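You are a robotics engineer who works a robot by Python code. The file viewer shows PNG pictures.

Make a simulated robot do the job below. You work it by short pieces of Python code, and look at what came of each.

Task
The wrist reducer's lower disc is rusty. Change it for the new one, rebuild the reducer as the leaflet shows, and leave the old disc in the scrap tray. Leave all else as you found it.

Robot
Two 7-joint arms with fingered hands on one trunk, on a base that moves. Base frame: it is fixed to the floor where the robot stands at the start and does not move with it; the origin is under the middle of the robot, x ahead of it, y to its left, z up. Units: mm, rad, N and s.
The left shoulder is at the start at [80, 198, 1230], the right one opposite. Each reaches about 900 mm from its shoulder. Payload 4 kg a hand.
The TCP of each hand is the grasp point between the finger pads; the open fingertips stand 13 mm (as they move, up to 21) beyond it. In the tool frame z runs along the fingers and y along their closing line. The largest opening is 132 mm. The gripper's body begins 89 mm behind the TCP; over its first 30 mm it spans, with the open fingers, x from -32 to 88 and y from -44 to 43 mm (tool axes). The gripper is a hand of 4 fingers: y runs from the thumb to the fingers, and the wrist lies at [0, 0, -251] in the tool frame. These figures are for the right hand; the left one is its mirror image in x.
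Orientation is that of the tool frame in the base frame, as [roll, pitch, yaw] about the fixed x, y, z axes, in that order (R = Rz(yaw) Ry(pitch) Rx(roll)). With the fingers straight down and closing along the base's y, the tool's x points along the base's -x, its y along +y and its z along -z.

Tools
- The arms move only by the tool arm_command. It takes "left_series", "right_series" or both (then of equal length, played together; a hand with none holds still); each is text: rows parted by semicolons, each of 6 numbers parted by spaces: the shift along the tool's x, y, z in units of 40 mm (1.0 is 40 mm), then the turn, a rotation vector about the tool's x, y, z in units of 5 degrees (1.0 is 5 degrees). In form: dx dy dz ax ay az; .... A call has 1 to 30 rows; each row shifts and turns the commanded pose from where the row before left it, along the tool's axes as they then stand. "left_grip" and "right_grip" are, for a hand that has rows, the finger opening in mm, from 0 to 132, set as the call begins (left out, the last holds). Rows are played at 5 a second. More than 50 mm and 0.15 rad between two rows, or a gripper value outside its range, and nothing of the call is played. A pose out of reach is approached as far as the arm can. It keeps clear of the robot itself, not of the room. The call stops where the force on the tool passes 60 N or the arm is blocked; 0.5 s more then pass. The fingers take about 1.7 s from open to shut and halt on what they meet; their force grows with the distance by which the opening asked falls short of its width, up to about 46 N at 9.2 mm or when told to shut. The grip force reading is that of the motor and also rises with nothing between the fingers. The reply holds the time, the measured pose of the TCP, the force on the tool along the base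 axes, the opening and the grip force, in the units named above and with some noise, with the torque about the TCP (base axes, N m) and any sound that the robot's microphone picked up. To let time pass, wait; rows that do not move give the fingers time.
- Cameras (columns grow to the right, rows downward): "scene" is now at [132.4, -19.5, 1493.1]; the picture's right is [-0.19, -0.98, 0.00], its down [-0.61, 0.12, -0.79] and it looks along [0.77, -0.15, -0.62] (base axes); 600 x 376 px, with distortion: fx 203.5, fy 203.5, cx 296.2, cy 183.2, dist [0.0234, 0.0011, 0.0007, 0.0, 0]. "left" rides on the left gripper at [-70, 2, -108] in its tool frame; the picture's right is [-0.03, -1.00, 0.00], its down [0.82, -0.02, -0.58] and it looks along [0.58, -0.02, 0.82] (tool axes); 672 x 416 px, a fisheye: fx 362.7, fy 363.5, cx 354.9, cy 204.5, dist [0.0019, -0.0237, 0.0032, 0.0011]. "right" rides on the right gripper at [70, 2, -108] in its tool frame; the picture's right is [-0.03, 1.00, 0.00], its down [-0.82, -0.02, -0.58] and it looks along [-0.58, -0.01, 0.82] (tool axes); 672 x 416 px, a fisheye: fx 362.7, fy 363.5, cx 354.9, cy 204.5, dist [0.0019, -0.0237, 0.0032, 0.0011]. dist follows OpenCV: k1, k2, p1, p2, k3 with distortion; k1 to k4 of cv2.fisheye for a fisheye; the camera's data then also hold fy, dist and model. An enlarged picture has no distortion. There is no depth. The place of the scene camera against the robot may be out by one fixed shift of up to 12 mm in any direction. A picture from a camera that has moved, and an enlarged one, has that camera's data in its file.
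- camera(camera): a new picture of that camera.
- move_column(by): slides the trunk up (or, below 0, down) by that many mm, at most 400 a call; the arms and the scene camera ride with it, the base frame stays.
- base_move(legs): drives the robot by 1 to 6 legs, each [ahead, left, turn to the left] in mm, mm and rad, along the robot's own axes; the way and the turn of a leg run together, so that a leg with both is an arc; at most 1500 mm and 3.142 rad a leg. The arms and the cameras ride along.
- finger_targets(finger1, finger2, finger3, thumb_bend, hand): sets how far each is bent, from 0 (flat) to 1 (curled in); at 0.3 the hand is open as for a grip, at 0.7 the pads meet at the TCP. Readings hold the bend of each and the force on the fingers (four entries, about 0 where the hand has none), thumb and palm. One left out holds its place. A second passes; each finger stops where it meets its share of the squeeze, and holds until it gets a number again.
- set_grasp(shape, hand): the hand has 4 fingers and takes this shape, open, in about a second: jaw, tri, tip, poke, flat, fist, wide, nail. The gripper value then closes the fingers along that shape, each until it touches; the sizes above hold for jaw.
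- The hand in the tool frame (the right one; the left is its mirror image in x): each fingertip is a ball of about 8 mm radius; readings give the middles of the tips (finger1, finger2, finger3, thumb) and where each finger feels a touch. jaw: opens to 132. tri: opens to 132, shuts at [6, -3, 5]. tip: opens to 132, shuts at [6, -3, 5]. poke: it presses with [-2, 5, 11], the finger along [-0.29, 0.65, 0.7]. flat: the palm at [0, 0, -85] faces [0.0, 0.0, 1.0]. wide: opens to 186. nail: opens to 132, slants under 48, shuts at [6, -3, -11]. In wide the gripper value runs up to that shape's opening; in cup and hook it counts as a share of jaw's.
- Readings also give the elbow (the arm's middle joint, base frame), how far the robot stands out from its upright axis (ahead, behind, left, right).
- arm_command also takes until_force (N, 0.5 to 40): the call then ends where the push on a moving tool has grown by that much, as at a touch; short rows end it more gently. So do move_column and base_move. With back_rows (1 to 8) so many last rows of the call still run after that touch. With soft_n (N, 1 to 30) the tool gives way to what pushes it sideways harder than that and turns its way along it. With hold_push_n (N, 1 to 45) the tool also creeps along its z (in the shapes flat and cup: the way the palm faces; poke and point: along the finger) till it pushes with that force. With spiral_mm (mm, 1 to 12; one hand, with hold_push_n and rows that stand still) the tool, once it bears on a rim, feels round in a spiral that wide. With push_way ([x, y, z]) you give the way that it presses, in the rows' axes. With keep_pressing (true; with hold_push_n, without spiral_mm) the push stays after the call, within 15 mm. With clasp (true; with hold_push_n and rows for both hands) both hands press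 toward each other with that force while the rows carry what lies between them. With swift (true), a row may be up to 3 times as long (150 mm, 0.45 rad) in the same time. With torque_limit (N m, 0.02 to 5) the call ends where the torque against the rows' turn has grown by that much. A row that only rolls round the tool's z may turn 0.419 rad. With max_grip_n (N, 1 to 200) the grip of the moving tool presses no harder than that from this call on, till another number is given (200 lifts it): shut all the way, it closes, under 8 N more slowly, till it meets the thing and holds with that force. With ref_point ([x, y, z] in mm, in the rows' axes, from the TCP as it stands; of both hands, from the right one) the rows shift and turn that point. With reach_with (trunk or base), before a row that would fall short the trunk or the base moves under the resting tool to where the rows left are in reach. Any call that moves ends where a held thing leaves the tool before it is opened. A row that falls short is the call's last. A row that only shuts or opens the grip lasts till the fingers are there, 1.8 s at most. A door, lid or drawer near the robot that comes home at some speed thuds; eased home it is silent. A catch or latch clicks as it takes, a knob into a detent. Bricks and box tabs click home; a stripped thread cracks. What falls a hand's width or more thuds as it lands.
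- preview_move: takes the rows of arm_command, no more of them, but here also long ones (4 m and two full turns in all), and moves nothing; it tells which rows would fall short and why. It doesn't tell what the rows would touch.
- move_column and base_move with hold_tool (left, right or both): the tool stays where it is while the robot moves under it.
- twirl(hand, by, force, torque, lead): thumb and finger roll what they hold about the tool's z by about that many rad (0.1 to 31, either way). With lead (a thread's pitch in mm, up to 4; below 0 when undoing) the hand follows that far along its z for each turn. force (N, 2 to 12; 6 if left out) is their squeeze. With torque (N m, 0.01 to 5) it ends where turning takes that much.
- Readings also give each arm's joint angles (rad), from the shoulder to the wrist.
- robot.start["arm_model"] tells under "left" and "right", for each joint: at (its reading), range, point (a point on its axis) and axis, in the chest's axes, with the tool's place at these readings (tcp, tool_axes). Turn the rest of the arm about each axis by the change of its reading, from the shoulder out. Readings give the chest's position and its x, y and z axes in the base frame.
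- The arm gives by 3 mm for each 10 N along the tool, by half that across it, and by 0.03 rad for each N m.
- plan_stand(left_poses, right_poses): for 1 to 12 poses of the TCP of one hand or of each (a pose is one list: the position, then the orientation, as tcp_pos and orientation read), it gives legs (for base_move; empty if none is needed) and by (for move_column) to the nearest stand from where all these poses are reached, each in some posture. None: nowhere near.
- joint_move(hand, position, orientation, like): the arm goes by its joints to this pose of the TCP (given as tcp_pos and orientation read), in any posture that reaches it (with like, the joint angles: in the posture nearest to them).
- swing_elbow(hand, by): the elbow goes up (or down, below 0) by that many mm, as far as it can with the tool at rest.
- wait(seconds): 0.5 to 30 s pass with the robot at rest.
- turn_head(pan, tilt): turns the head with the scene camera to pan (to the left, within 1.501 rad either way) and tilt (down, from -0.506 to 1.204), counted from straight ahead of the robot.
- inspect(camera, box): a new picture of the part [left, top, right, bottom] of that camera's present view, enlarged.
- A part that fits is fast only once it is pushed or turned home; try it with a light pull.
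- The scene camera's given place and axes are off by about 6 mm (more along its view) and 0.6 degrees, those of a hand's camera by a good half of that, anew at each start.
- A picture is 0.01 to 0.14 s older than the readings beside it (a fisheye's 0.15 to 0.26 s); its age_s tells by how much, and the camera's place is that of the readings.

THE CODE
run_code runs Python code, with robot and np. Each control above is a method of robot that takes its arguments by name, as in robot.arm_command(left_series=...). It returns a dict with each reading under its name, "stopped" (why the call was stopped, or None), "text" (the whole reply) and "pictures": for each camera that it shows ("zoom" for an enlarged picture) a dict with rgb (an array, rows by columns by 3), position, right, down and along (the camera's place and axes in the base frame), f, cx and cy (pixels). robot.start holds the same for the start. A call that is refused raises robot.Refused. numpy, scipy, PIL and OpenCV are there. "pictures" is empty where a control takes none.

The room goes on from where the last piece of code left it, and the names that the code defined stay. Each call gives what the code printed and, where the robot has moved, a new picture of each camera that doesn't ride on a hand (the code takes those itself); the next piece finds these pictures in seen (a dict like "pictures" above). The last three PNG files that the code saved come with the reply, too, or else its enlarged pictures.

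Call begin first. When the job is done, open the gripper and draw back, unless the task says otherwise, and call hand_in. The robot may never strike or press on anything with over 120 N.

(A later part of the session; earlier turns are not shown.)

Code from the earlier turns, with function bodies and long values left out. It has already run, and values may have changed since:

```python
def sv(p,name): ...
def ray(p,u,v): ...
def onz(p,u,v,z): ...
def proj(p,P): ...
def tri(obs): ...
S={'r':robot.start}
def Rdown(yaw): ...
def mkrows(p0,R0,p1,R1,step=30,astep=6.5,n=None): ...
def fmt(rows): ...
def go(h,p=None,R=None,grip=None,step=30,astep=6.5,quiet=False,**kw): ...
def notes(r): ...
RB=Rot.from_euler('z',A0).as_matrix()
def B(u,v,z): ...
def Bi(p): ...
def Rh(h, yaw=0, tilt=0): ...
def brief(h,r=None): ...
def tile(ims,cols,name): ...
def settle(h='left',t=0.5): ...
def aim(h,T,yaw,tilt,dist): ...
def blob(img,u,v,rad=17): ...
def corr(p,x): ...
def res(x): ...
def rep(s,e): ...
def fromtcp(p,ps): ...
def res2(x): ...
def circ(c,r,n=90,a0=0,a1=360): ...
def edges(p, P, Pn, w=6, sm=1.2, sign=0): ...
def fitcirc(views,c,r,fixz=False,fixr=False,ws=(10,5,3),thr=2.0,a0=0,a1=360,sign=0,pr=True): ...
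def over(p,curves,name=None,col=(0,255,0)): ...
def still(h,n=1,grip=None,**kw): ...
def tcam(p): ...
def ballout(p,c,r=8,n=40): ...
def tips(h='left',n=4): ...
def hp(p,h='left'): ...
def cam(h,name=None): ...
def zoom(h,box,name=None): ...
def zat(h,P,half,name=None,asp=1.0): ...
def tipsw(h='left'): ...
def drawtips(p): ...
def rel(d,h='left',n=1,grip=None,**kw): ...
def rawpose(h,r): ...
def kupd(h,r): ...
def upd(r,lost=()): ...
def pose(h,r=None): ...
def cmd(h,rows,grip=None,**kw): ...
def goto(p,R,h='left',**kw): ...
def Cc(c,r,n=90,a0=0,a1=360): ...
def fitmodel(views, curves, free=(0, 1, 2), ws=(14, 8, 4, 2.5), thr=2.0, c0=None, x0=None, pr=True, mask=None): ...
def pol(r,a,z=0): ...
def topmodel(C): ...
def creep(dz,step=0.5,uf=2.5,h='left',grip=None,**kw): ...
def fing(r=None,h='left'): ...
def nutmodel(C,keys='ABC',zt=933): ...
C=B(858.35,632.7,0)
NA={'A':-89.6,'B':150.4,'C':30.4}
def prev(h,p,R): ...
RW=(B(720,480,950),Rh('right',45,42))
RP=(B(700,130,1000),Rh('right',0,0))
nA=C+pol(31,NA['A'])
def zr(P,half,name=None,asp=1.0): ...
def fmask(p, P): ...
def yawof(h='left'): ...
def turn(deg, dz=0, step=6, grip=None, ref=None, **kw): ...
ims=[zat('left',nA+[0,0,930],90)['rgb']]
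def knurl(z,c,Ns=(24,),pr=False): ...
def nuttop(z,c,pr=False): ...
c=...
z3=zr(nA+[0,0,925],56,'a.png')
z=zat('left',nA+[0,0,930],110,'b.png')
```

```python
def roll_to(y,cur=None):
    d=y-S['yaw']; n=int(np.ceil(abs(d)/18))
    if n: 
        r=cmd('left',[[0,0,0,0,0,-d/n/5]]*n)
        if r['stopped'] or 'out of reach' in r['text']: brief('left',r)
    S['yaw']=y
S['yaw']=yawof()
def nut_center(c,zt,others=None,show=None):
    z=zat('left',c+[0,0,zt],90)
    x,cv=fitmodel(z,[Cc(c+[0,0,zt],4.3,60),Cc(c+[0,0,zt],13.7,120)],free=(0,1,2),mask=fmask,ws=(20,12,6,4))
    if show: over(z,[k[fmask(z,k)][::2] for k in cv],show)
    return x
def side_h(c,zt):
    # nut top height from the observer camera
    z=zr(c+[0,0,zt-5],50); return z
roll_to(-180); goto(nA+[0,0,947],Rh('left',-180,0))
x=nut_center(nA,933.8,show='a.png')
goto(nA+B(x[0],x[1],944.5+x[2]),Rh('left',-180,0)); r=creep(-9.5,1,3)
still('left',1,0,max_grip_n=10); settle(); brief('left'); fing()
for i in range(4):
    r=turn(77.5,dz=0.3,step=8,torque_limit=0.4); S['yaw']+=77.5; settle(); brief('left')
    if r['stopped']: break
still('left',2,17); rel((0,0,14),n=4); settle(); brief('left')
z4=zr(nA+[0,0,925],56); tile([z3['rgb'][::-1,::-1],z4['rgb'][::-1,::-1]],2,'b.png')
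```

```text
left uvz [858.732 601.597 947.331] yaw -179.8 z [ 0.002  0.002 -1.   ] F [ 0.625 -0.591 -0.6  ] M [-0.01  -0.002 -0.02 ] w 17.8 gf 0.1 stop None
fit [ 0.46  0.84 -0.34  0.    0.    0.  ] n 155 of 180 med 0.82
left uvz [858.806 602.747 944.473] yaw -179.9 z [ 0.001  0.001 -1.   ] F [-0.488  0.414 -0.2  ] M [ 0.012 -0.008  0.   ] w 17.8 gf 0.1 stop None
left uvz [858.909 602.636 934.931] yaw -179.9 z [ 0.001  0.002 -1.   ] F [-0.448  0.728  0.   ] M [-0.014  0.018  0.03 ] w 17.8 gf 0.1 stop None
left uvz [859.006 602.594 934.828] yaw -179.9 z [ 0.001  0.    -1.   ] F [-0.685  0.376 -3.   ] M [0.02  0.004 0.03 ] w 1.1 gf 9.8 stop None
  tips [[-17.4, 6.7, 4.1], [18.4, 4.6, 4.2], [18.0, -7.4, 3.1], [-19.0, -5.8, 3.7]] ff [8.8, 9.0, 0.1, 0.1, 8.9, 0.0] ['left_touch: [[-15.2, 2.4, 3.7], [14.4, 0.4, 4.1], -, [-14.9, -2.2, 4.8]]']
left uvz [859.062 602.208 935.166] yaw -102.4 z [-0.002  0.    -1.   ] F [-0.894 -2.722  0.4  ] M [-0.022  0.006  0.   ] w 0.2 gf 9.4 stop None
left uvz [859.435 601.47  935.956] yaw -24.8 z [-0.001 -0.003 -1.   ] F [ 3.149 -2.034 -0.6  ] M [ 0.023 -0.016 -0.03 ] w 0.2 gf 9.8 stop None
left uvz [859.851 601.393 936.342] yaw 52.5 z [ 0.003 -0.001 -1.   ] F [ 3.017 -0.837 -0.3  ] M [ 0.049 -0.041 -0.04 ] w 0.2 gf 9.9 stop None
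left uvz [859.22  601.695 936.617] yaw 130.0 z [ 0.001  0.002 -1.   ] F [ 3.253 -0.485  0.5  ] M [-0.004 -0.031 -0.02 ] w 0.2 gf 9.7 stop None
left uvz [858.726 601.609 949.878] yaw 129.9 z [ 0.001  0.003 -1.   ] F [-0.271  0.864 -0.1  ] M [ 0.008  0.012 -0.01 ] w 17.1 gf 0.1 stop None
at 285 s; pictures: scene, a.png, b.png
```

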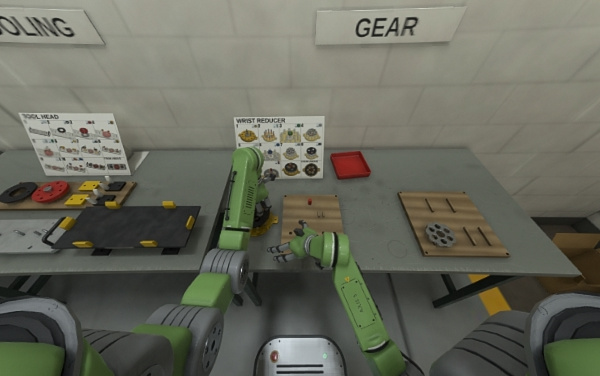

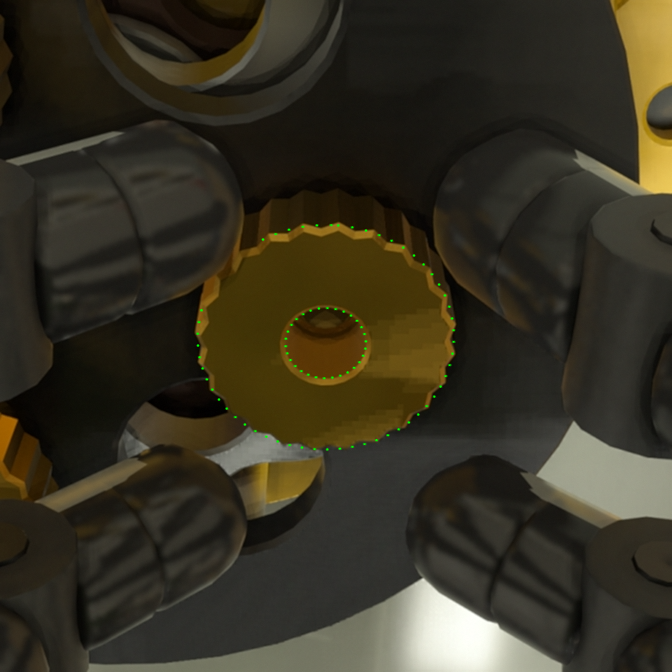

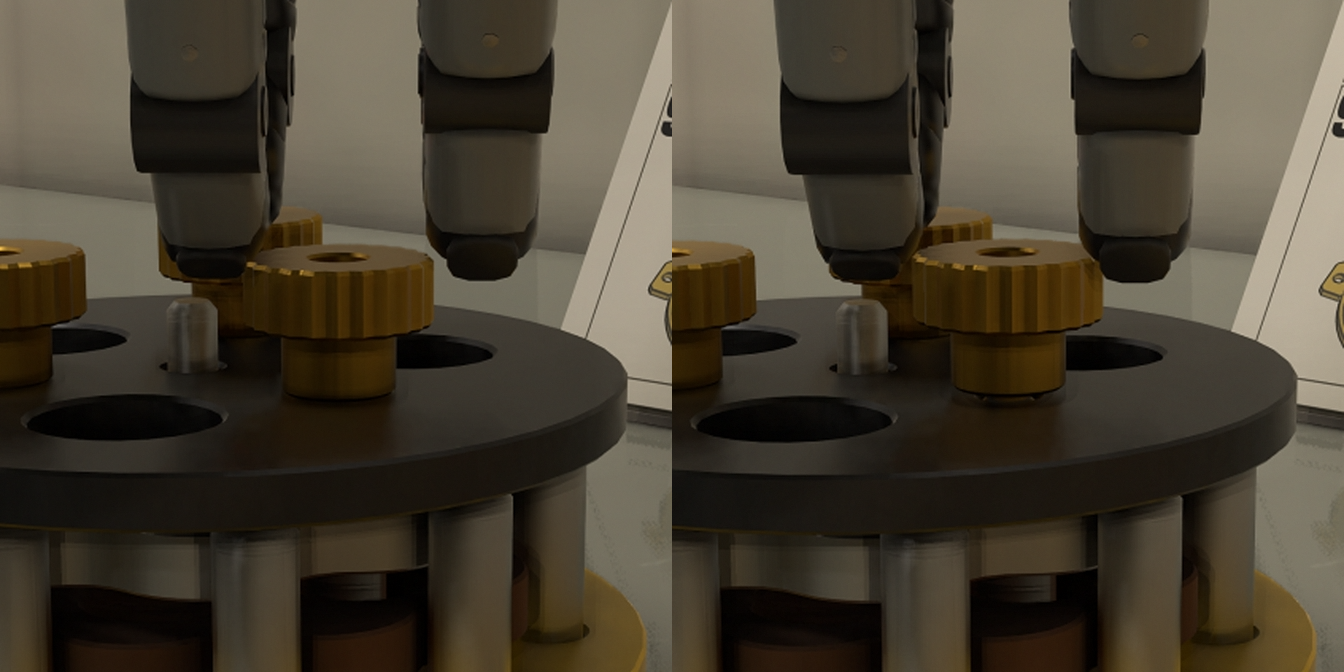

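```python
PITCH=1.25
def q_go(p,R,**kw):
    r=go('left',p,R,quiet=True,**kw)
    if r['stopped'] or 'out of reach' in r['text']: brief('left',r)
    return r
def q_creep(dz,step=0.5,uf=2.5,**kw):
    n=int(np.ceil(abs(dz)/step))
    for i in range(0,n,30):
        m=min(30,n-i); r=rel((0,0,dz*m/n),'left',n=m,until_force=uf,**kw)
        if r['stopped']: break
    return r
def Fb(r=None): return RB.T@np.array((r or S['r'])['left_ft_force'])
def Mb(r=None): return RB.T@np.array((r or S['r'])['left_moment'])
def grip_nut(c,zt,y0,w=17):
    roll_to(y0); q_go(c+[0,0,zt+13],Rh('left',y0,0),grip=w); settle()
    x=nut_center(c,zt)
    if np.linalg.norm(x[:3])>3.5: raise Exception('nut not where expected')
    q_go(c+B(x[0],x[1],zt+10.5+x[2]*0.5),Rh('left',y0,0)); r=q_creep(-9,1,3)
    if r['stopped']: brief('left',r); fing(); raise Exception('touched on the way down')
    still('left',1,0,max_grip_n=10); settle()
def unscrew(c,rise,nmax=4,y0=-180,y1=130):
    for i in range(nmax):
        grip_nut(c,933+rise,y0)
        d=y1-y0
        r=turn(d,dz=PITCH*d/360,step=8,torque_limit=0.4); S['yaw']=y1
        if r['stopped']: brief('left',r); S['yaw']=(yawof()-y0+20)%360+y0-20; return rise,False
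        rise+=PITCH*d/360; settle(); f0=Fb(); z0=pose('left')[0][2]
        r=q_creep(4,0.4,3.0); settle()
        print('rise %.1f'%rise,'F',f0,'pull stopped',bool(r['stopped']),'dz %.1f'%(pose('left')[0][2]-z0),Fb())
        if not r['stopped'] and Fb()[2]>-1.5: return rise,True
        still('left',2,17); rel((0,0,12),n=3)
    return rise,False
rise,free=unscrew(nA,1.5,3); print(rise,free)
z4=zr(nA+[0,0,925],56,'b.png')
```

```text
fit [-0.09  0.09 -0.23  0.    0.    0.  ] n 145 of 180 med 0.81
rise 2.6 F [-0.501  2.042  1.1  ] pull stopped True dz 0.5 [ 0.067  1.745 -0.8  ]
fit [ 0.13  0.19 -0.17  0.    0.    0.  ] n 151 of 180 med 0.91
rise 3.7 F [ 1.762 -0.675  0.7  ] pull stopped True dz 0.2 [ 2.918 -0.856 -0.2  ]
fit [ 0.    0.25 -0.16  0.    0.    0.  ] n 147 of 180 med 1.06
rise 4.7 F [-1.02   0.004  3.9  ] pull stopped True dz 0.0 [-0.548  0.199  3.   ]
4.729166666666666 False
at 353 s; pictures: scene, b.png
```

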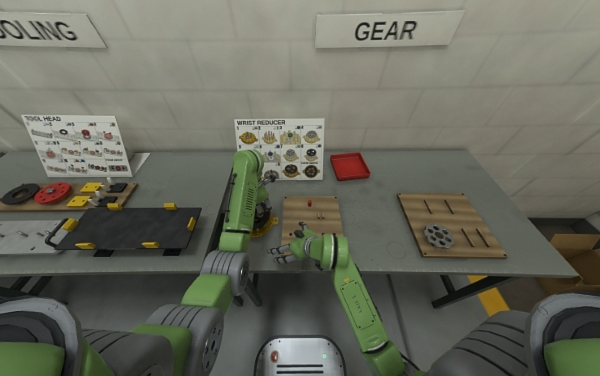

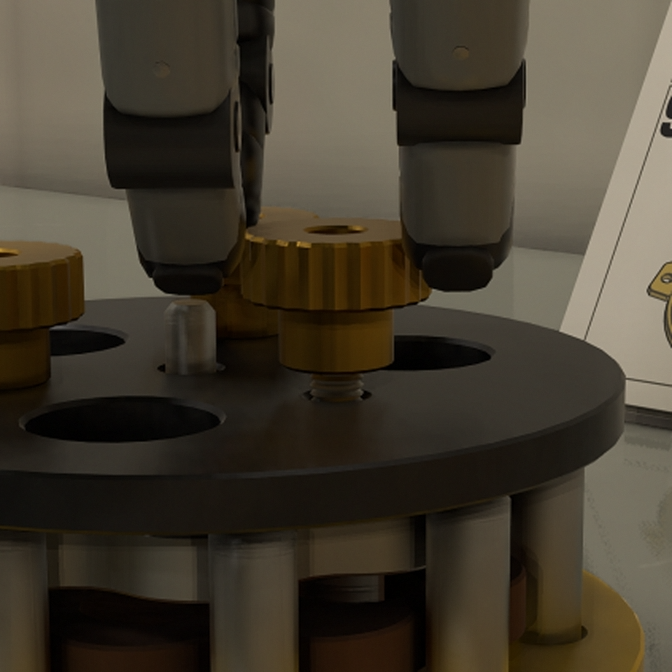

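```python
def unscrew(c,rise,nmax=4,y0=-180,y1=130,testfrom=0):
    for i in range(nmax):
        grip_nut(c,933+rise,y0)
        d=y1-y0
        r=turn(d,dz=PITCH*d/360,step=8,torque_limit=0.4); S['yaw']=y1
        if r['stopped']: brief('left',r); S['yaw']=(yawof()-y0+20)%360+y0-20; return rise,False
        rise+=PITCH*d/360; settle(); f0=Fb(); z0=pose('left')[0][2]
        if rise>=testfrom:
            r=q_creep(5,0.4,3.5+max(0,f0[2])); settle()
            print('rise %.1f'%rise,'F',f0,'pull stopped',bool(r['stopped']),'dz %.1f'%(pose('left')[0][2]-z0),Fb(),[l for l in r['text'].split('\n') if 'heard' in l])
            if not r['stopped'] and Fb()[2]>-1.5: return rise,True
        else: print('rise %.1f'%rise,'F',f0)
        still('left',2,17); rel((0,0,12),n=3)
    return rise,False
rise,free=unscrew(nA,rise,4); print(rise,free)
z4=zr(nA+[0,0,928],56,'b.png'); z=zat('left',nA+[0,0,940],90,'a.png')
```

```text
fit [ 0.91  0.8  -1.27  0.    0.    0.  ] n 149 of 180 med 0.90
rise 5.8 F [2.396 0.774 0.9  ] pull stopped False dz 4.4 [-0.39   0.433 -0.3  ] []
5.805555555555555 True
at 375 s; pictures: scene, b.png, a.png
```

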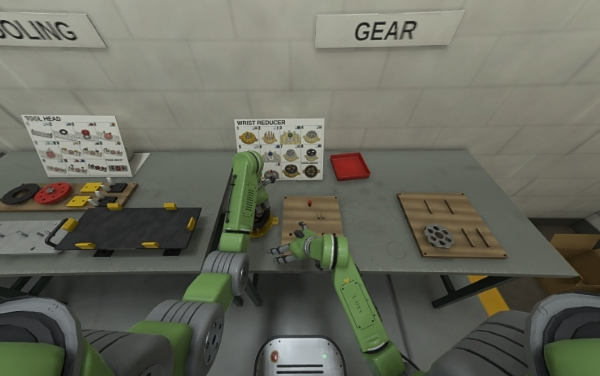

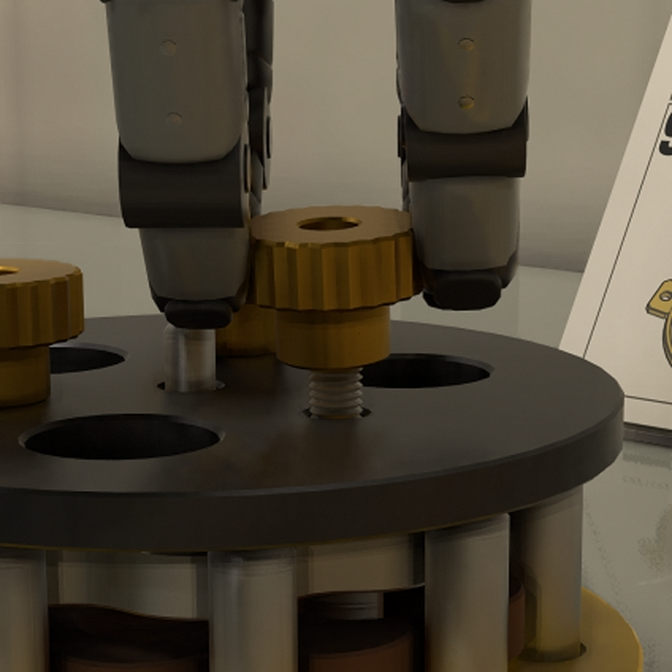

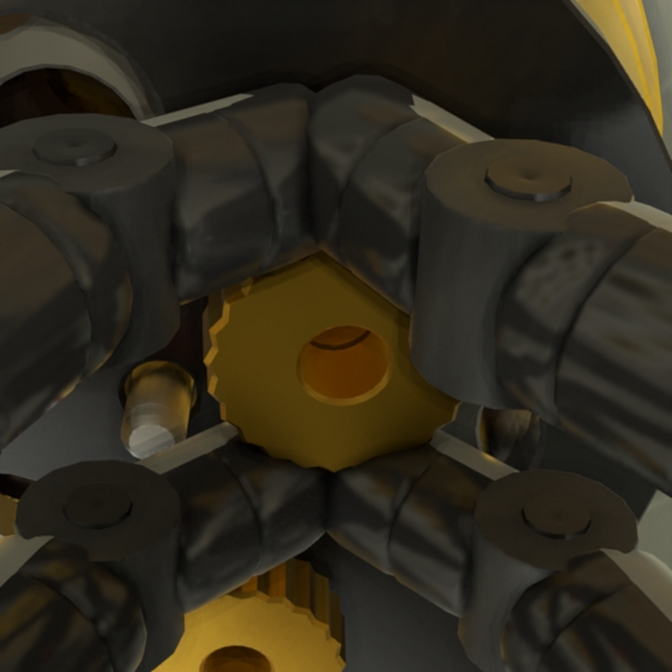

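```python
r=q_creep(12,1,4); settle(); brief('left'); fing()
z4=zr(nA+[0,0,935],56,'b.png')
rel((0,0,25),n=3)
goto(*RP,h='right')
roll_to(0); settle(); brief('left'); fing()
z=zat('left',pose('left')[0],70,'a.png')
```

```text
left uvz [858.407 602.442 956.919] yaw 130.3 z [-0.    -0.002 -1.   ] F [ 0.493  0.606 -0.4  ] M [ 0.006 -0.029  0.05 ] w 0.0 gf 10.3 stop None
  tips [[-18.8, 4.8, 5.8], [17.3, 5.9, 6.0], [18.2, -6.7, 7.1], [-19.7, -2.5, 4.4]] ff [0.0, 6.9, 9.7, 0.1, 0.0, 0.0] ['left_touch: [-, [16.5, 1.0, 6.3], [14.3, -4.4, 5.5], -]']
right uvz [699.202 129.869 998.588] yaw -0.1 z [ 0.002  0.003 -1.   ] F [-0.371  0.335  0.5  ] M [-0.008 -0.012  0.   ] w 131.8 gf 0.0 stop None
left uvz [858.238 600.99  981.854] yaw 0.4 z [-0.002  0.001 -1.   ] F [ 0.194 -0.472  0.8  ] M [-0.022  0.006  0.   ] w 0.0 gf 10.0 stop None
  tips [[-18.0, 5.4, 4.7], [17.7, 5.0, 6.0], [18.2, -7.1, 7.4], [-18.6, -3.0, 5.3]] ff [0.0, 0.0, 12.6, 0.1, 0.0, 0.0] ['left_touch: [-, -, [15.0, -4.0, 6.0], -]']
at 386 s; pictures: scene, b.png, a.png
```

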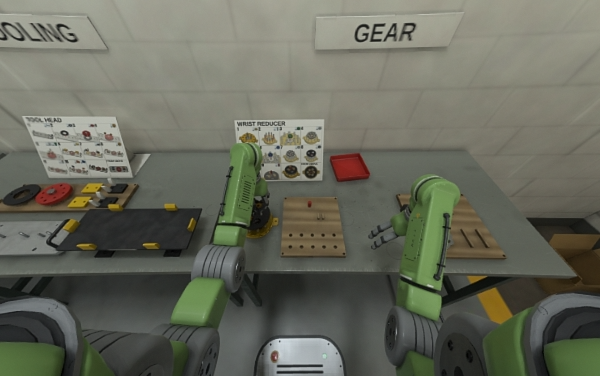

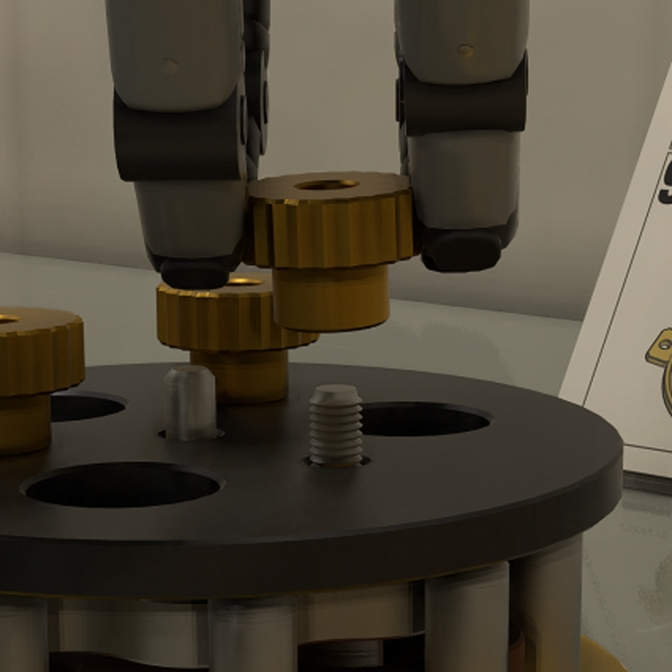

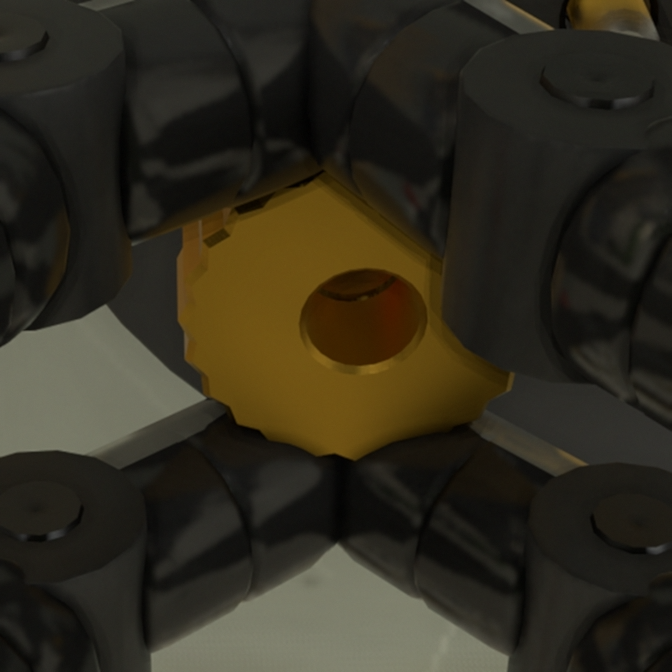

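```python
NP={'A':B(925,472,0),'B':B(875,472,0),'C':B(825,472,0)}
R0=Rh('left',0,0)
goto(NP['A']+[0,0,975],R0,step=20); goto(NP['A']+[0,0,900],R0,step=15); fing()
z=zat('left',pose('left')[0],70,'a.png')
r=creep(-16,0.6,2.5); fing()
z=zat('left',pose('left')[0],70,'b.png')
```

```text
left uvz [924.959 471.758 975.33 ] yaw 0.1 z [ 0.003  0.    -1.   ] F [ 0.038 -0.196 -1.1  ] M [-0.023  0.016  0.   ] w 0.0 gf 6.9 stop None
left uvz [925.016 472.943 899.779] yaw -0.1 z [ 0.    -0.003 -1.   ] F [ 0.096 -0.491 -0.7  ] M [-0.061 -0.002  0.   ] w 0.0 gf 6.9 stop None
  tips [[-18.5, 5.3, 4.6], [17.7, 5.0, 6.0], [17.3, -7.0, 7.5], [-21.0, -3.2, 4.7]] ff [0.0, 0.0, 10.4, 0.0, 0.1, 0.0] ['left_touch: [-, -, [15.7, -4.1, 5.8], -]']
left uvz [926.23  474.764 892.37 ] yaw -0.3 z [ 0.003 -0.006 -1.   ] F [ 0.764 -0.258  0.4  ] M [ 0.016 -0.028 -0.03 ] w 0.0 gf 7.6 stop stopped in row 18 (left hand): the force on the tool changed by as much as was asked; the commanded pose now lies on the row's line, as far along as the tool got
    ["stopped in row 18 (left hand): the force on the tool changed by as much as was asked; the commanded pose now lies on the row's line, as far along as the tool got"]
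  tips [[-16.9, 5.2, 5.9], [17.7, 5.0, 6.0], [17.3, -7.0, 7.5], [-21.0, -3.2, 4.7]] ff [5.6, 0.1, 11.4, 0.1, 4.7, 0.0] ['left_touch: [[-13.1, 3.2, 6.5], -, [15.4, -4.4, 5.7], [-13.5, -2.9, 3.0]]']
at 396 s; pictures: scene, a.png, b.png
```

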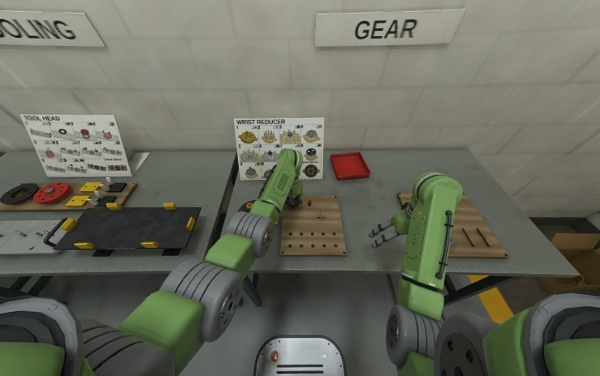

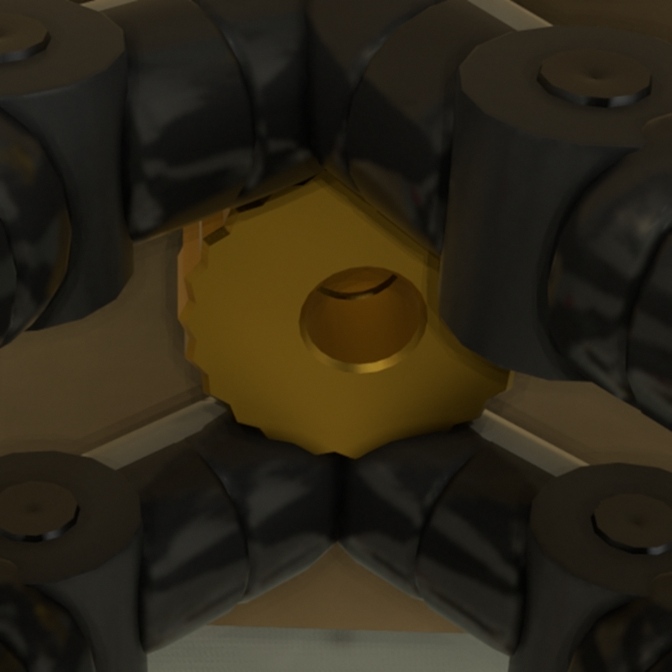

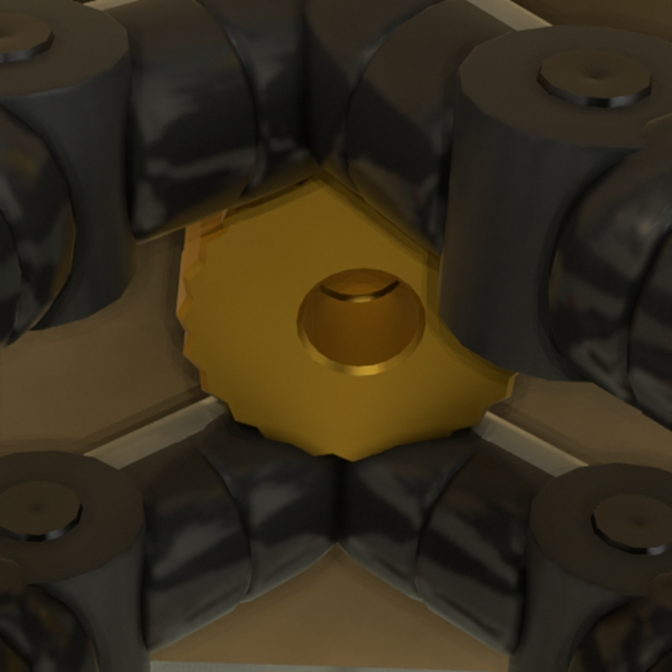

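```python
r=creep(-4,0.4,4); fing()
still('left',1,0,max_grip_n=3); still('left',2,8); still('left',2,20); rel((0,0,22),n=5); settle()
z=zat('left',NP['A']+[0,0,885],90,'b.png')
x=nut_center(NP['A'],888.3); NP['A']=NP['A']+B(x[0],x[1],0)
```

```text
left uvz [926.209 473.349 892.471] yaw -0.3 z [ 0.003 -0.007 -1.   ] F [-0.67  -0.742  1.9  ] M [-0.008 -0.012 -0.03 ] w 0.0 gf 9.4 stop stopped in row 6 (left hand): the force on the tool changed by as much as was asked; the commanded pose now lies on the row's line, as far along as the tool got
    ["stopped in row 6 (left hand): the force on the tool changed by as much as was asked; the commanded pose now lies on the row's line, as far along as the tool got"]
  tips [[-16.9, 5.2, 5.9], [18.3, 4.1, 4.8], [17.5, -6.4, 6.2], [-20.5, -2.0, 5.6]] ff [0.0, 0.0, 12.3, 0.1, 0.0, 0.1] ['left_touch: [-, -, [15.1, -3.8, 5.9], -]']
fit [-16.84  -1.28  31.77   0.     0.     0.  ] n 26 of 180 med 0.62
at 403 s; pictures: scene, b.png
```

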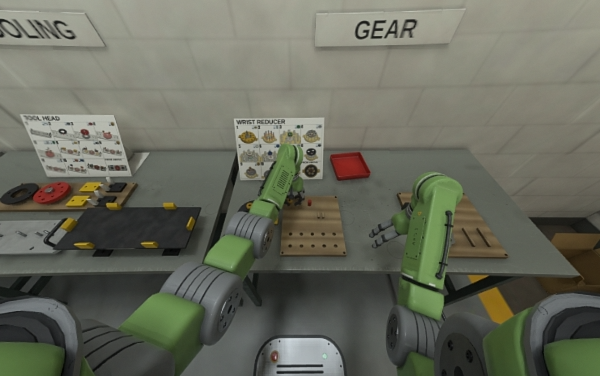

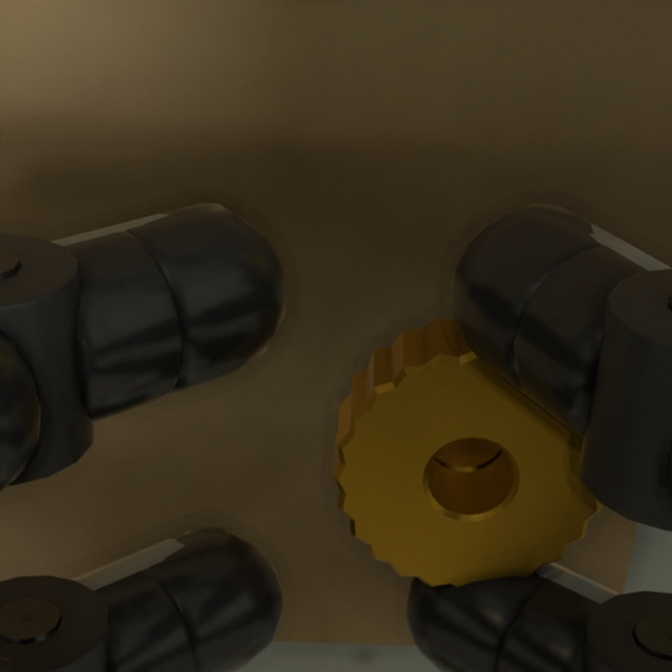

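```python
fing(); brief('left')
r=creep(-15,1.5,2.5); 
if not r['stopped']: r=creep(-12,0.5,3)
fing()
ims=[zat('left',pose('left')[0],100)['rgb']]
print(S['r']['left_bend'])
for b in [0.60,0.56,0.52]:
    r=upd(robot.finger_targets(thumb_bend=b,hand='left')); fing(); print(Fb())
    ims.append(zat('left',pose('left')[0],100)['rgb'])
tile(ims,2,'a.png')
```

```text
tips [[-17.6, 15.1, 4.5], [18.4, 15.7, 3.7], [17.3, -16.0, 4.4], [-19.0, -17.1, 5.3]] ff [0.1, 0.0, 5.6, 0.0, 5.7, 0.1] ['left_touch: [-, -, [12.9, -15.1, 4.7], [-14.1, -15.9, 3.8]]']
left uvz [925.982 473.965 913.254] yaw -0.3 z [ 0.003 -0.007 -1.   ] F [ 0.725 -0.062 -1.3  ] M [-0.01  -0.002 -0.01 ] w 19.7 gf 0.8 stop None
left uvz [925.681 473.815 898.215] yaw -0.3 z [ 0.003 -0.007 -1.   ] F [-0.094  1.001 -0.6  ] M [-0.012 -0.043 -0.01 ] w 20.4 gf 1.1 stop None
left uvz [927.113 474.939 890.385] yaw -0.3 z [ 0.001 -0.005 -1.   ] F [0.591 0.625 1.2  ] M [ 0.006 -0.029  0.02 ] w 19.8 gf 0.9 stop stopped in row 19 (left hand): the force on the tool changed by as much as was asked; the commanded pose now lies on the row's line, as far along as the tool got
    ["stopped in row 19 (left hand): the force on the tool changed by as much as was asked; the commanded pose now lies on the row's line, as far along as the tool got"]
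  tips [[-18.2, 15.4, 4.0], [18.1, 16.4, 4.0], [18.6, -14.8, 3.8], [-19.0, -17.1, 5.3]] ff [0.1, 0.0, 5.6, 0.1, 5.8, 0.0] ['left_touch: [-, -, [13.1, -14.9, 3.8], [-14.3, -16.6, 3.0]]']
[0.66, 0.66, 0.66, 0.64]
  tips [[-18.2, 15.4, 4.0], [18.1, 16.4, 4.0], [18.1, -16.0, 3.8], [-19.1, -23.3, 4.4]] ff [0.0, 0.0, 4.5, 0.0, 4.3, 0.1] ['left_touch: [-, -, [12.7, -16.5, 2.9], [-13.9, -19.4, 4.6]]']
[0.177 0.137 0.2  ]
  tips [[-18.2, 15.4, 4.0], [18.1, 16.4, 4.0], [18.1, -16.0, 3.8], [-19.1, -27.1, 4.2]] ff [0.1, 0.0, 2.0, 0.0, 2.1, 0.0] ['left_touch: [-, -, [12.8, -16.5, 2.7], [-14.2, -23.4, 2.7]]']
[0.06  0.215 0.6  ]
  tips [[-18.2, 15.4, 4.0], [18.1, 16.4, 4.0], [18.1, -16.0, 3.8], [-19.5, -34.9, 4.4]] ff [0.0, 0.0, 0.1, 0.1, 0.1, 0.0] []
[ 0.488 -0.414  0.5  ]
at 412 s; pictures: scene, a.png
```

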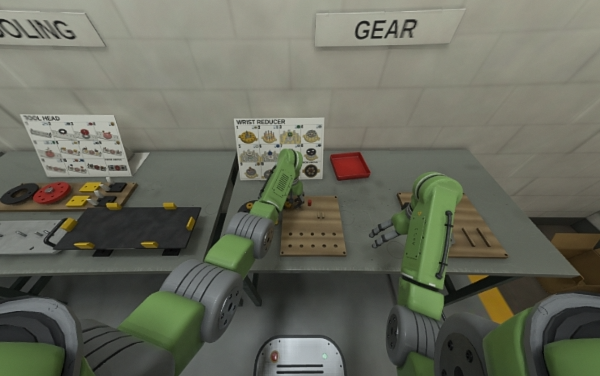

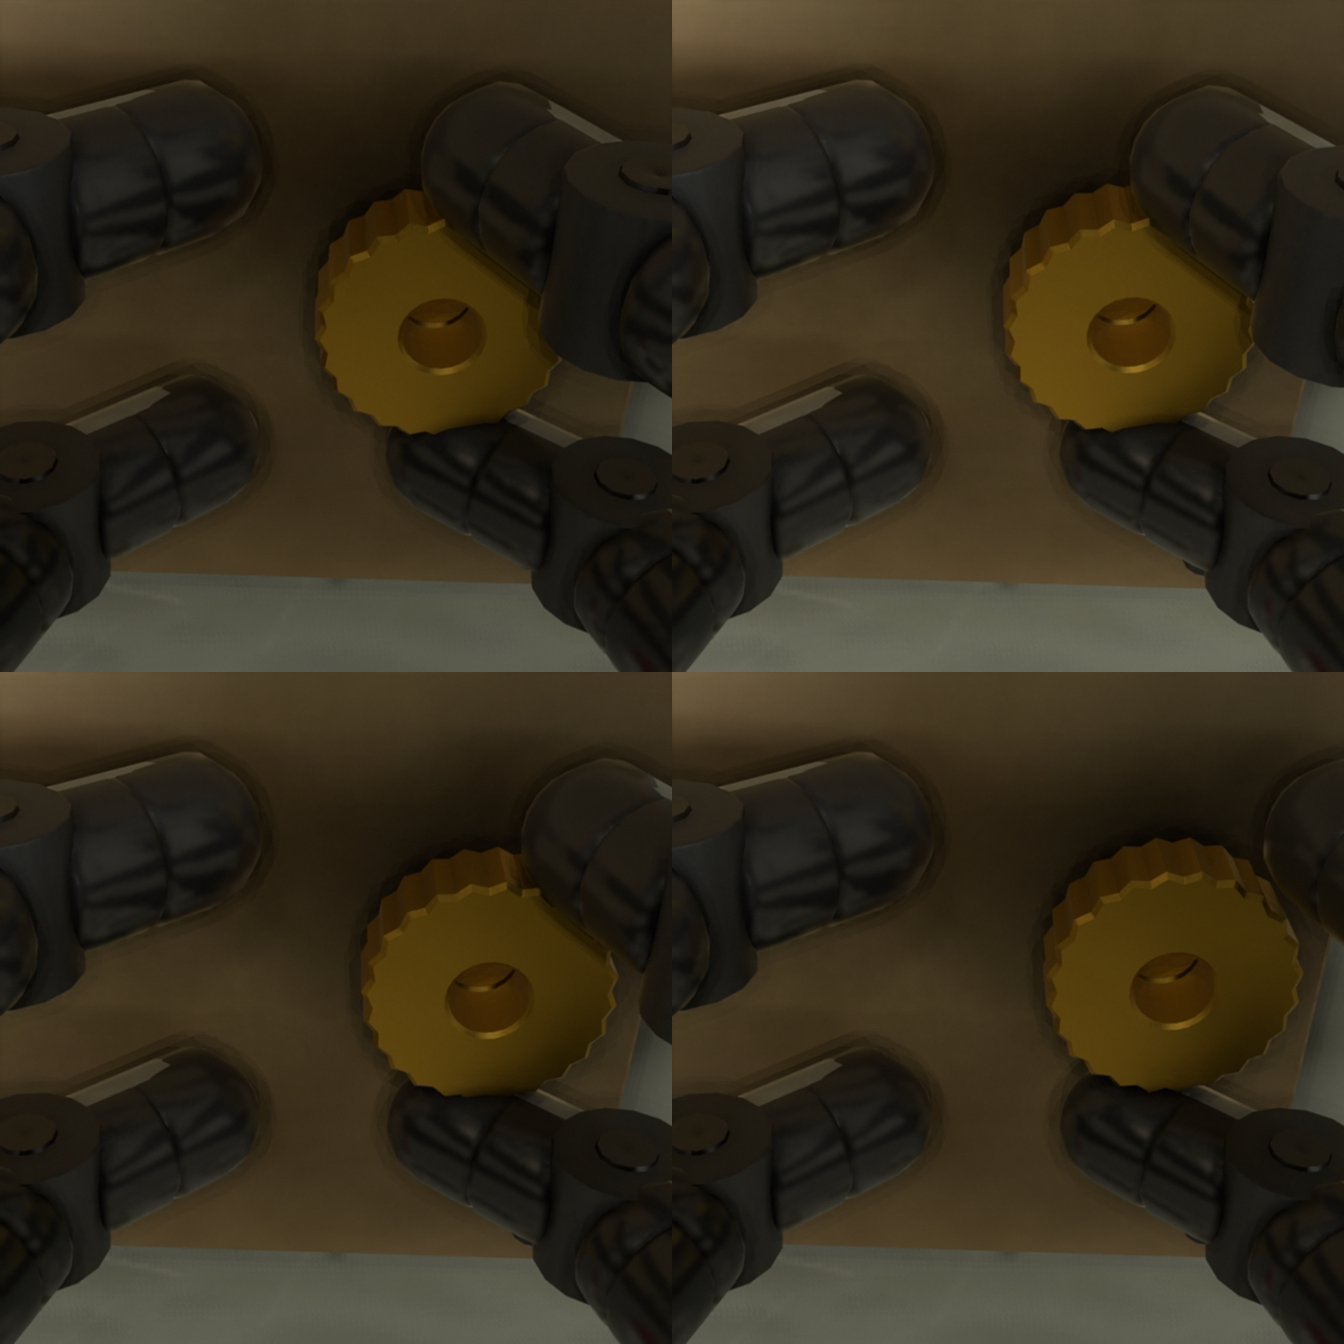

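```python
r=upd(robot.finger_targets(thumb_bend=0.47,hand='left')); rel((2.5,0,0),n=2); r=creep(24,2,3); settle(); fing()
z=zat('left',B(925,492,888),110,'b.png')
still('left',2,50)
print(Bi(onz(z,336,336,888.3)))
```

```text
left uvz [927.981 473.589 914.636] yaw -0.3 z [ 0.002 -0.006 -1.   ] F [-0.079 -0.117 -0.3  ] M [ 0.022 -0.006  0.01 ] w 46.5 gf 0.1 stop None
  tips [[-18.2, 15.4, 4.0], [18.1, 16.4, 4.0], [18.1, -16.0, 3.8], [-18.4, -45.2, 4.5]] ff [0.1, 0.0, 0.0, 0.0, 0.0, 0.0] []
[920.111 495.633 888.3  ]
at 418 s; pictures: scene, b.png
```

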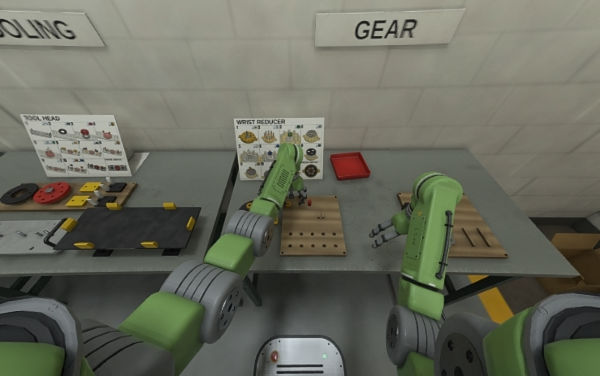

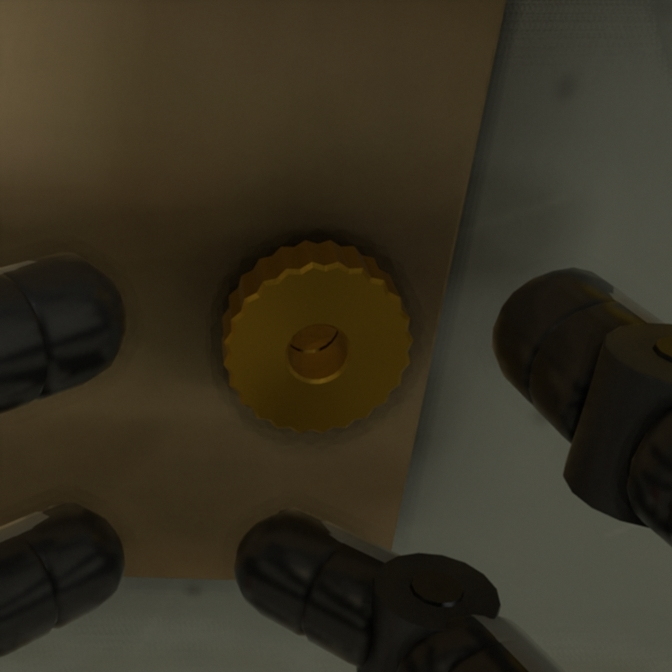

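```python
NP['A']=B(921.5,495.5,0)
nB=C+pol(31,NA['B']); nC=C+pol(31,NA['C'])
goto(B(900,500,975),R0,grip=17); goto(nB+[0,0,965],R0); S['yaw']=0
goto(*RW,h='right')
def grip_nut(c,zt,y0,w=17,wg=0,gn=10):
    roll_to(y0); q_go(c+[0,0,zt+13],Rh('left',y0,0),grip=w); settle()
    x=nut_center(c,zt)
    if np.linalg.norm(x[:3])>3.5: raise Exception('nut not where expected')
    q_go(c+B(x[0],x[1],zt+10.5+x[2]*0.5),Rh('left',y0,0)); r=q_creep(-9,1,3)
    if r['stopped']: brief('left',r); fing(); raise Exception('touched on the way down')
    still('left',3,wg,max_grip_n=gn); settle()
# shaft tip lies at -29.6 deg from nut B; start yaw chosen so no finger is over it
grip_nut(nB,933,-209.6,wg=4); brief('left'); fing()
z=zat('left',nB+[0,0,930],70,'a.png'); c=nuttop(z,nB+[0,0,933]); print(yawof(),knurl(z,c))
for i in range(5):
    r=turn(4,step=2,torque_limit=0.5); S['yaw']+=4; settle(); z=zat('left',nB+[0,0,930],70); c=nuttop(z,nB+[0,0,933]); print(round(yawof(),1),knurl(z,c),Mb(),Fb())
fing()
```

```text
left uvz [899.681 500.045 975.615] yaw 0.1 z [ 0.002  0.001 -1.   ] F [-0.098 -0.019 -0.7  ] M [-0.018 -0.014 -0.02 ] w 19.7 gf 3.4 stop None
left uvz [830.627 647.62  965.687] yaw 0.0 z [-0.     0.002 -1.   ] F [ 0.333 -0.139  0.   ] M [-0.012  0.008 -0.03 ] w 17.3 gf 0.1 stop None
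right uvz [718.85  481.134 950.046] yaw 45.2 z [ 0.475  0.47  -0.744] F [ 0.314 -0.041 -0.5  ] M [-0.014 -0.033  0.   ] w 131.8 gf 0.0 stop None
fit [ 1.8   0.56 -0.43  0.    0.    0.  ] n 149 of 180 med 0.46
left uvz [832.891 648.445 934.439] yaw 150.4 z [-0.001  0.001 -1.   ] F [-1.643  1.105  1.9  ] M [-0.035  0.024  0.   ] w 3.2 gf 3.5 stop None
  tips [[-17.7, 6.8, 3.7], [17.9, 7.9, 4.1], [18.2, -7.3, 4.4], [-19.4, -7.5, 4.7]] ff [3.3, 2.8, 4.5, 0.0, 2.9, 0.1] ['left_touch: [[-13.0, 5.3, 3.8], [12.9, 5.1, 4.7], [13.1, -5.4, 4.6], [-13.8, -4.0, 3.0]]']
150.4431389305412 [(24, 2.23, 14.9)]
154.5 [(24, 2.53, 2.5)] [ 0.022 -0.006 -0.02 ] [-0.589 -0.115  0.   ]
158.5 [(24, 0.99, 6.9)] [ 0.006 -0.029  0.   ] [-1.092  1.417  2.1  ]
162.5 [(24, 2.37, 11.4)] [0.012 0.043 0.   ] [-0.062 -0.725  2.1  ]
166.4 [(24, 2.67, 0.1)] [ 0.031 -0.004 -0.04 ] [-2.231  0.99   0.2  ]
170.4 [(24, 2.72, 4.1)] [ 0.028  0.016 -0.03 ] [-4.821  0.688  1.3  ]
  tips [[-18.0, 8.6, 4.3], [18.0, 9.0, 5.4], [18.2, -7.6, 4.6], [-18.4, -8.2, 5.0]] ff [1.6, 2.1, 4.7, 0.1, 1.5, 0.0] ['left_touch: [[-12.2, 5.3, 4.2], [13.2, 5.9, 5.9], [13.6, -7.4, 3.5], [-12.2, -5.3, 5.0]]']
at 442 s; pictures: scene, a.png
```

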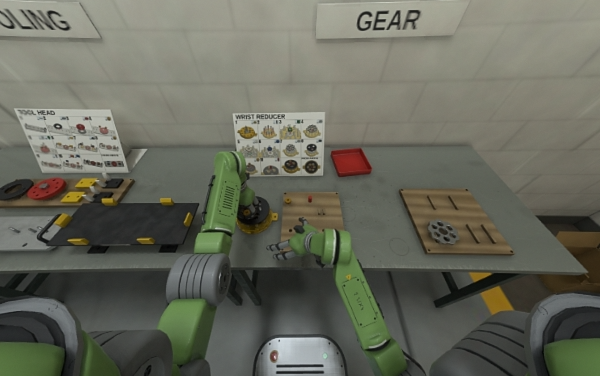

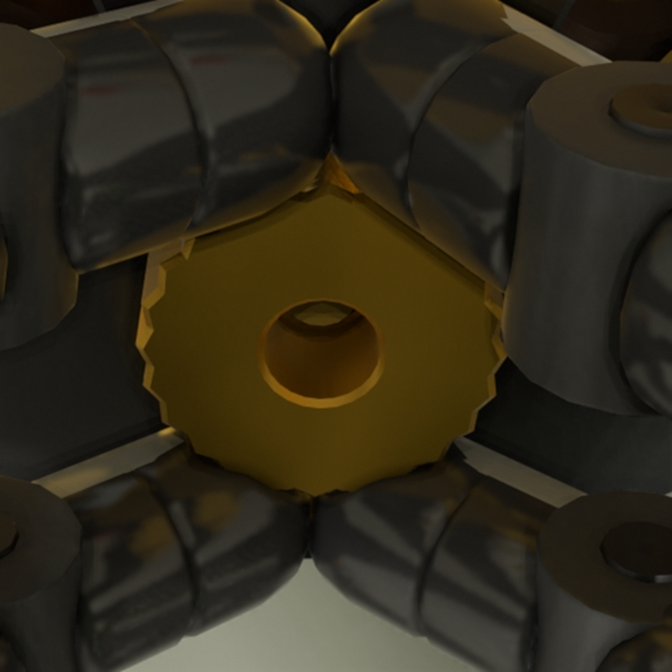

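```python
def unscrew(c,rise,nmax=4,y0=-180,y1=130,testfrom=0,wg=3):
    for i in range(nmax):
        grip_nut(c,933+rise,y0,wg=wg)
        d=y1-y0
        r=turn(d,dz=PITCH*d/360,step=8,torque_limit=0.4); S['yaw']=y1
        if r['stopped']: brief('left',r); S['yaw']=(yawof()-y0+20)%360+y0-20; return rise,False
        rise+=PITCH*d/360; settle(); f0=Fb(); z0=pose('left')[0][2]
        if rise>=testfrom:
            r=q_creep(5,0.4,3.0+max(0,f0[2])); settle()
            print('rise %.1f'%rise,'F',f0,'pull stopped',bool(r['stopped']),'dz %.1f'%(pose('left')[0][2]-z0),Fb(),[l for l in r['text'].split('\n') if 'heard' in l])
            if not r['stopped'] and Fb()[2]>-1.5: return rise,True
        else: print('rise %.1f'%rise,'F',f0)
        still('left',2,17); rel((0,0,12),n=3)
    return rise,False
d=120.4-S['yaw']; r=turn(d,dz=PITCH*d/360,step=8,torque_limit=0.4); S['yaw']=120.4; brief('left',r)
still('left',2,17); rel((0,0,12),n=3)
rise=PITCH*330/360
rise,free=unscrew(nB,rise,3,y0=-209.6,y1=120.4,testfrom=9)
z4=zr(nB+[0,0,928],56,'b.png')
```

```text
left uvz [832.657 648.546 933.901] yaw 120.5 z [-0.002 -0.    -1.   ] F [-1.549  0.105 -0.3  ] M [ 0.002  0.041 -0.03 ] w 1.7 gf 0.9 stop None
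fit [0.38 0.09 0.1  0.   0.   0.  ] n 153 of 180 med 0.69
rise 2.3 F [-0.67  -0.742  1.6  ]
fit [0.12 0.34 0.61 0.   0.   0.  ] n 160 of 180 med 0.52
rise 3.4 F [ 0.038 -0.196 -1.5  ]
fit [ 0.56  0.93 -0.98  0.    0.    0.  ] n 159 of 180 med 0.60
rise 4.6 F [ 0.644 -0.689  0.2  ]
at 519 s; pictures: scene, b.png
```

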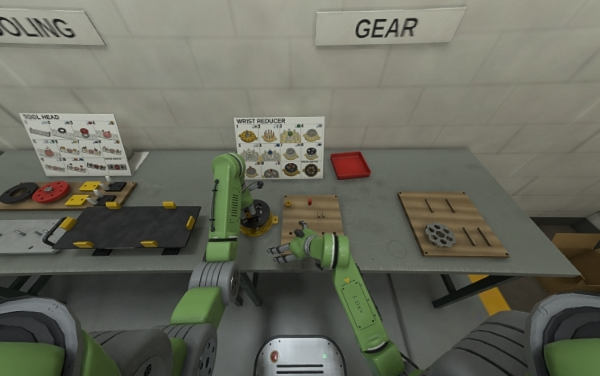

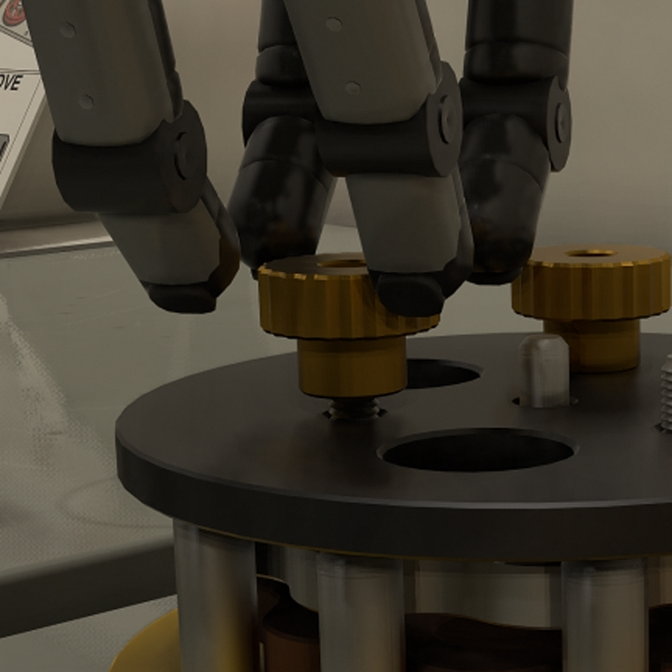

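```python
rise,free=unscrew(nB,rise-0.2,2,y0=-209.6,y1=120.4,testfrom=0); fing()
if free:
    r=q_creep(12,1,4); settle(); brief('left'); fing()
z4=zr(nB+[0,0,935],56,'b.png'); z=zat('left',pose('left')[0],70,'a.png')
```

```text
fit [ 1.17 -0.15 -0.38  0.    0.    0.  ] n 154 of 180 med 0.89
rise 5.5 F [ 0.567 -0.297  2.4  ] pull stopped False dz 4.0 [-0.738  1.69  -2.9  ] []
fit [ 0.41  1.1  -0.82  0.    0.    0.  ] n 153 of 180 med 0.91
rise 6.7 F [-0.728 -0.448  0.1  ] pull stopped False dz 5.1 [ 0.567 -0.297  0.   ] []
  tips [[-17.4, 8.3, 5.3], [18.1, 8.0, 4.7], [17.8, -8.0, 4.2], [-18.3, -8.2, 4.2]] ff [2.0, 1.6, 2.4, 0.1, 2.1, 0.0] ['left_touch: [[-12.4, 5.0, 5.2], [12.3, 5.4, 5.3], [11.8, -6.2, 3.8], [-13.9, -6.1, 4.5]]']
left uvz [831.638 649.458 955.516] yaw 120.5 z [ 0.006  0.002 -1.   ] F [ 0.369 -0.845  0.5  ] M [-0.022  0.006  0.01 ] w 2.8 gf 1.2 stop None
  tips [[-17.4, 8.3, 5.3], [18.1, 8.0, 4.7], [17.8, -8.0, 4.2], [-18.3, -8.2, 4.2]] ff [1.7, 1.6, 2.5, 0.1, 2.1, 0.1] ['left_touch: [[-12.3, 5.6, 4.8], [11.3, 5.0, 4.2], [11.9, -6.2, 3.5], [-12.9, -5.9, 5.2]]']
at 572 s; pictures: scene, b.png, a.png
```

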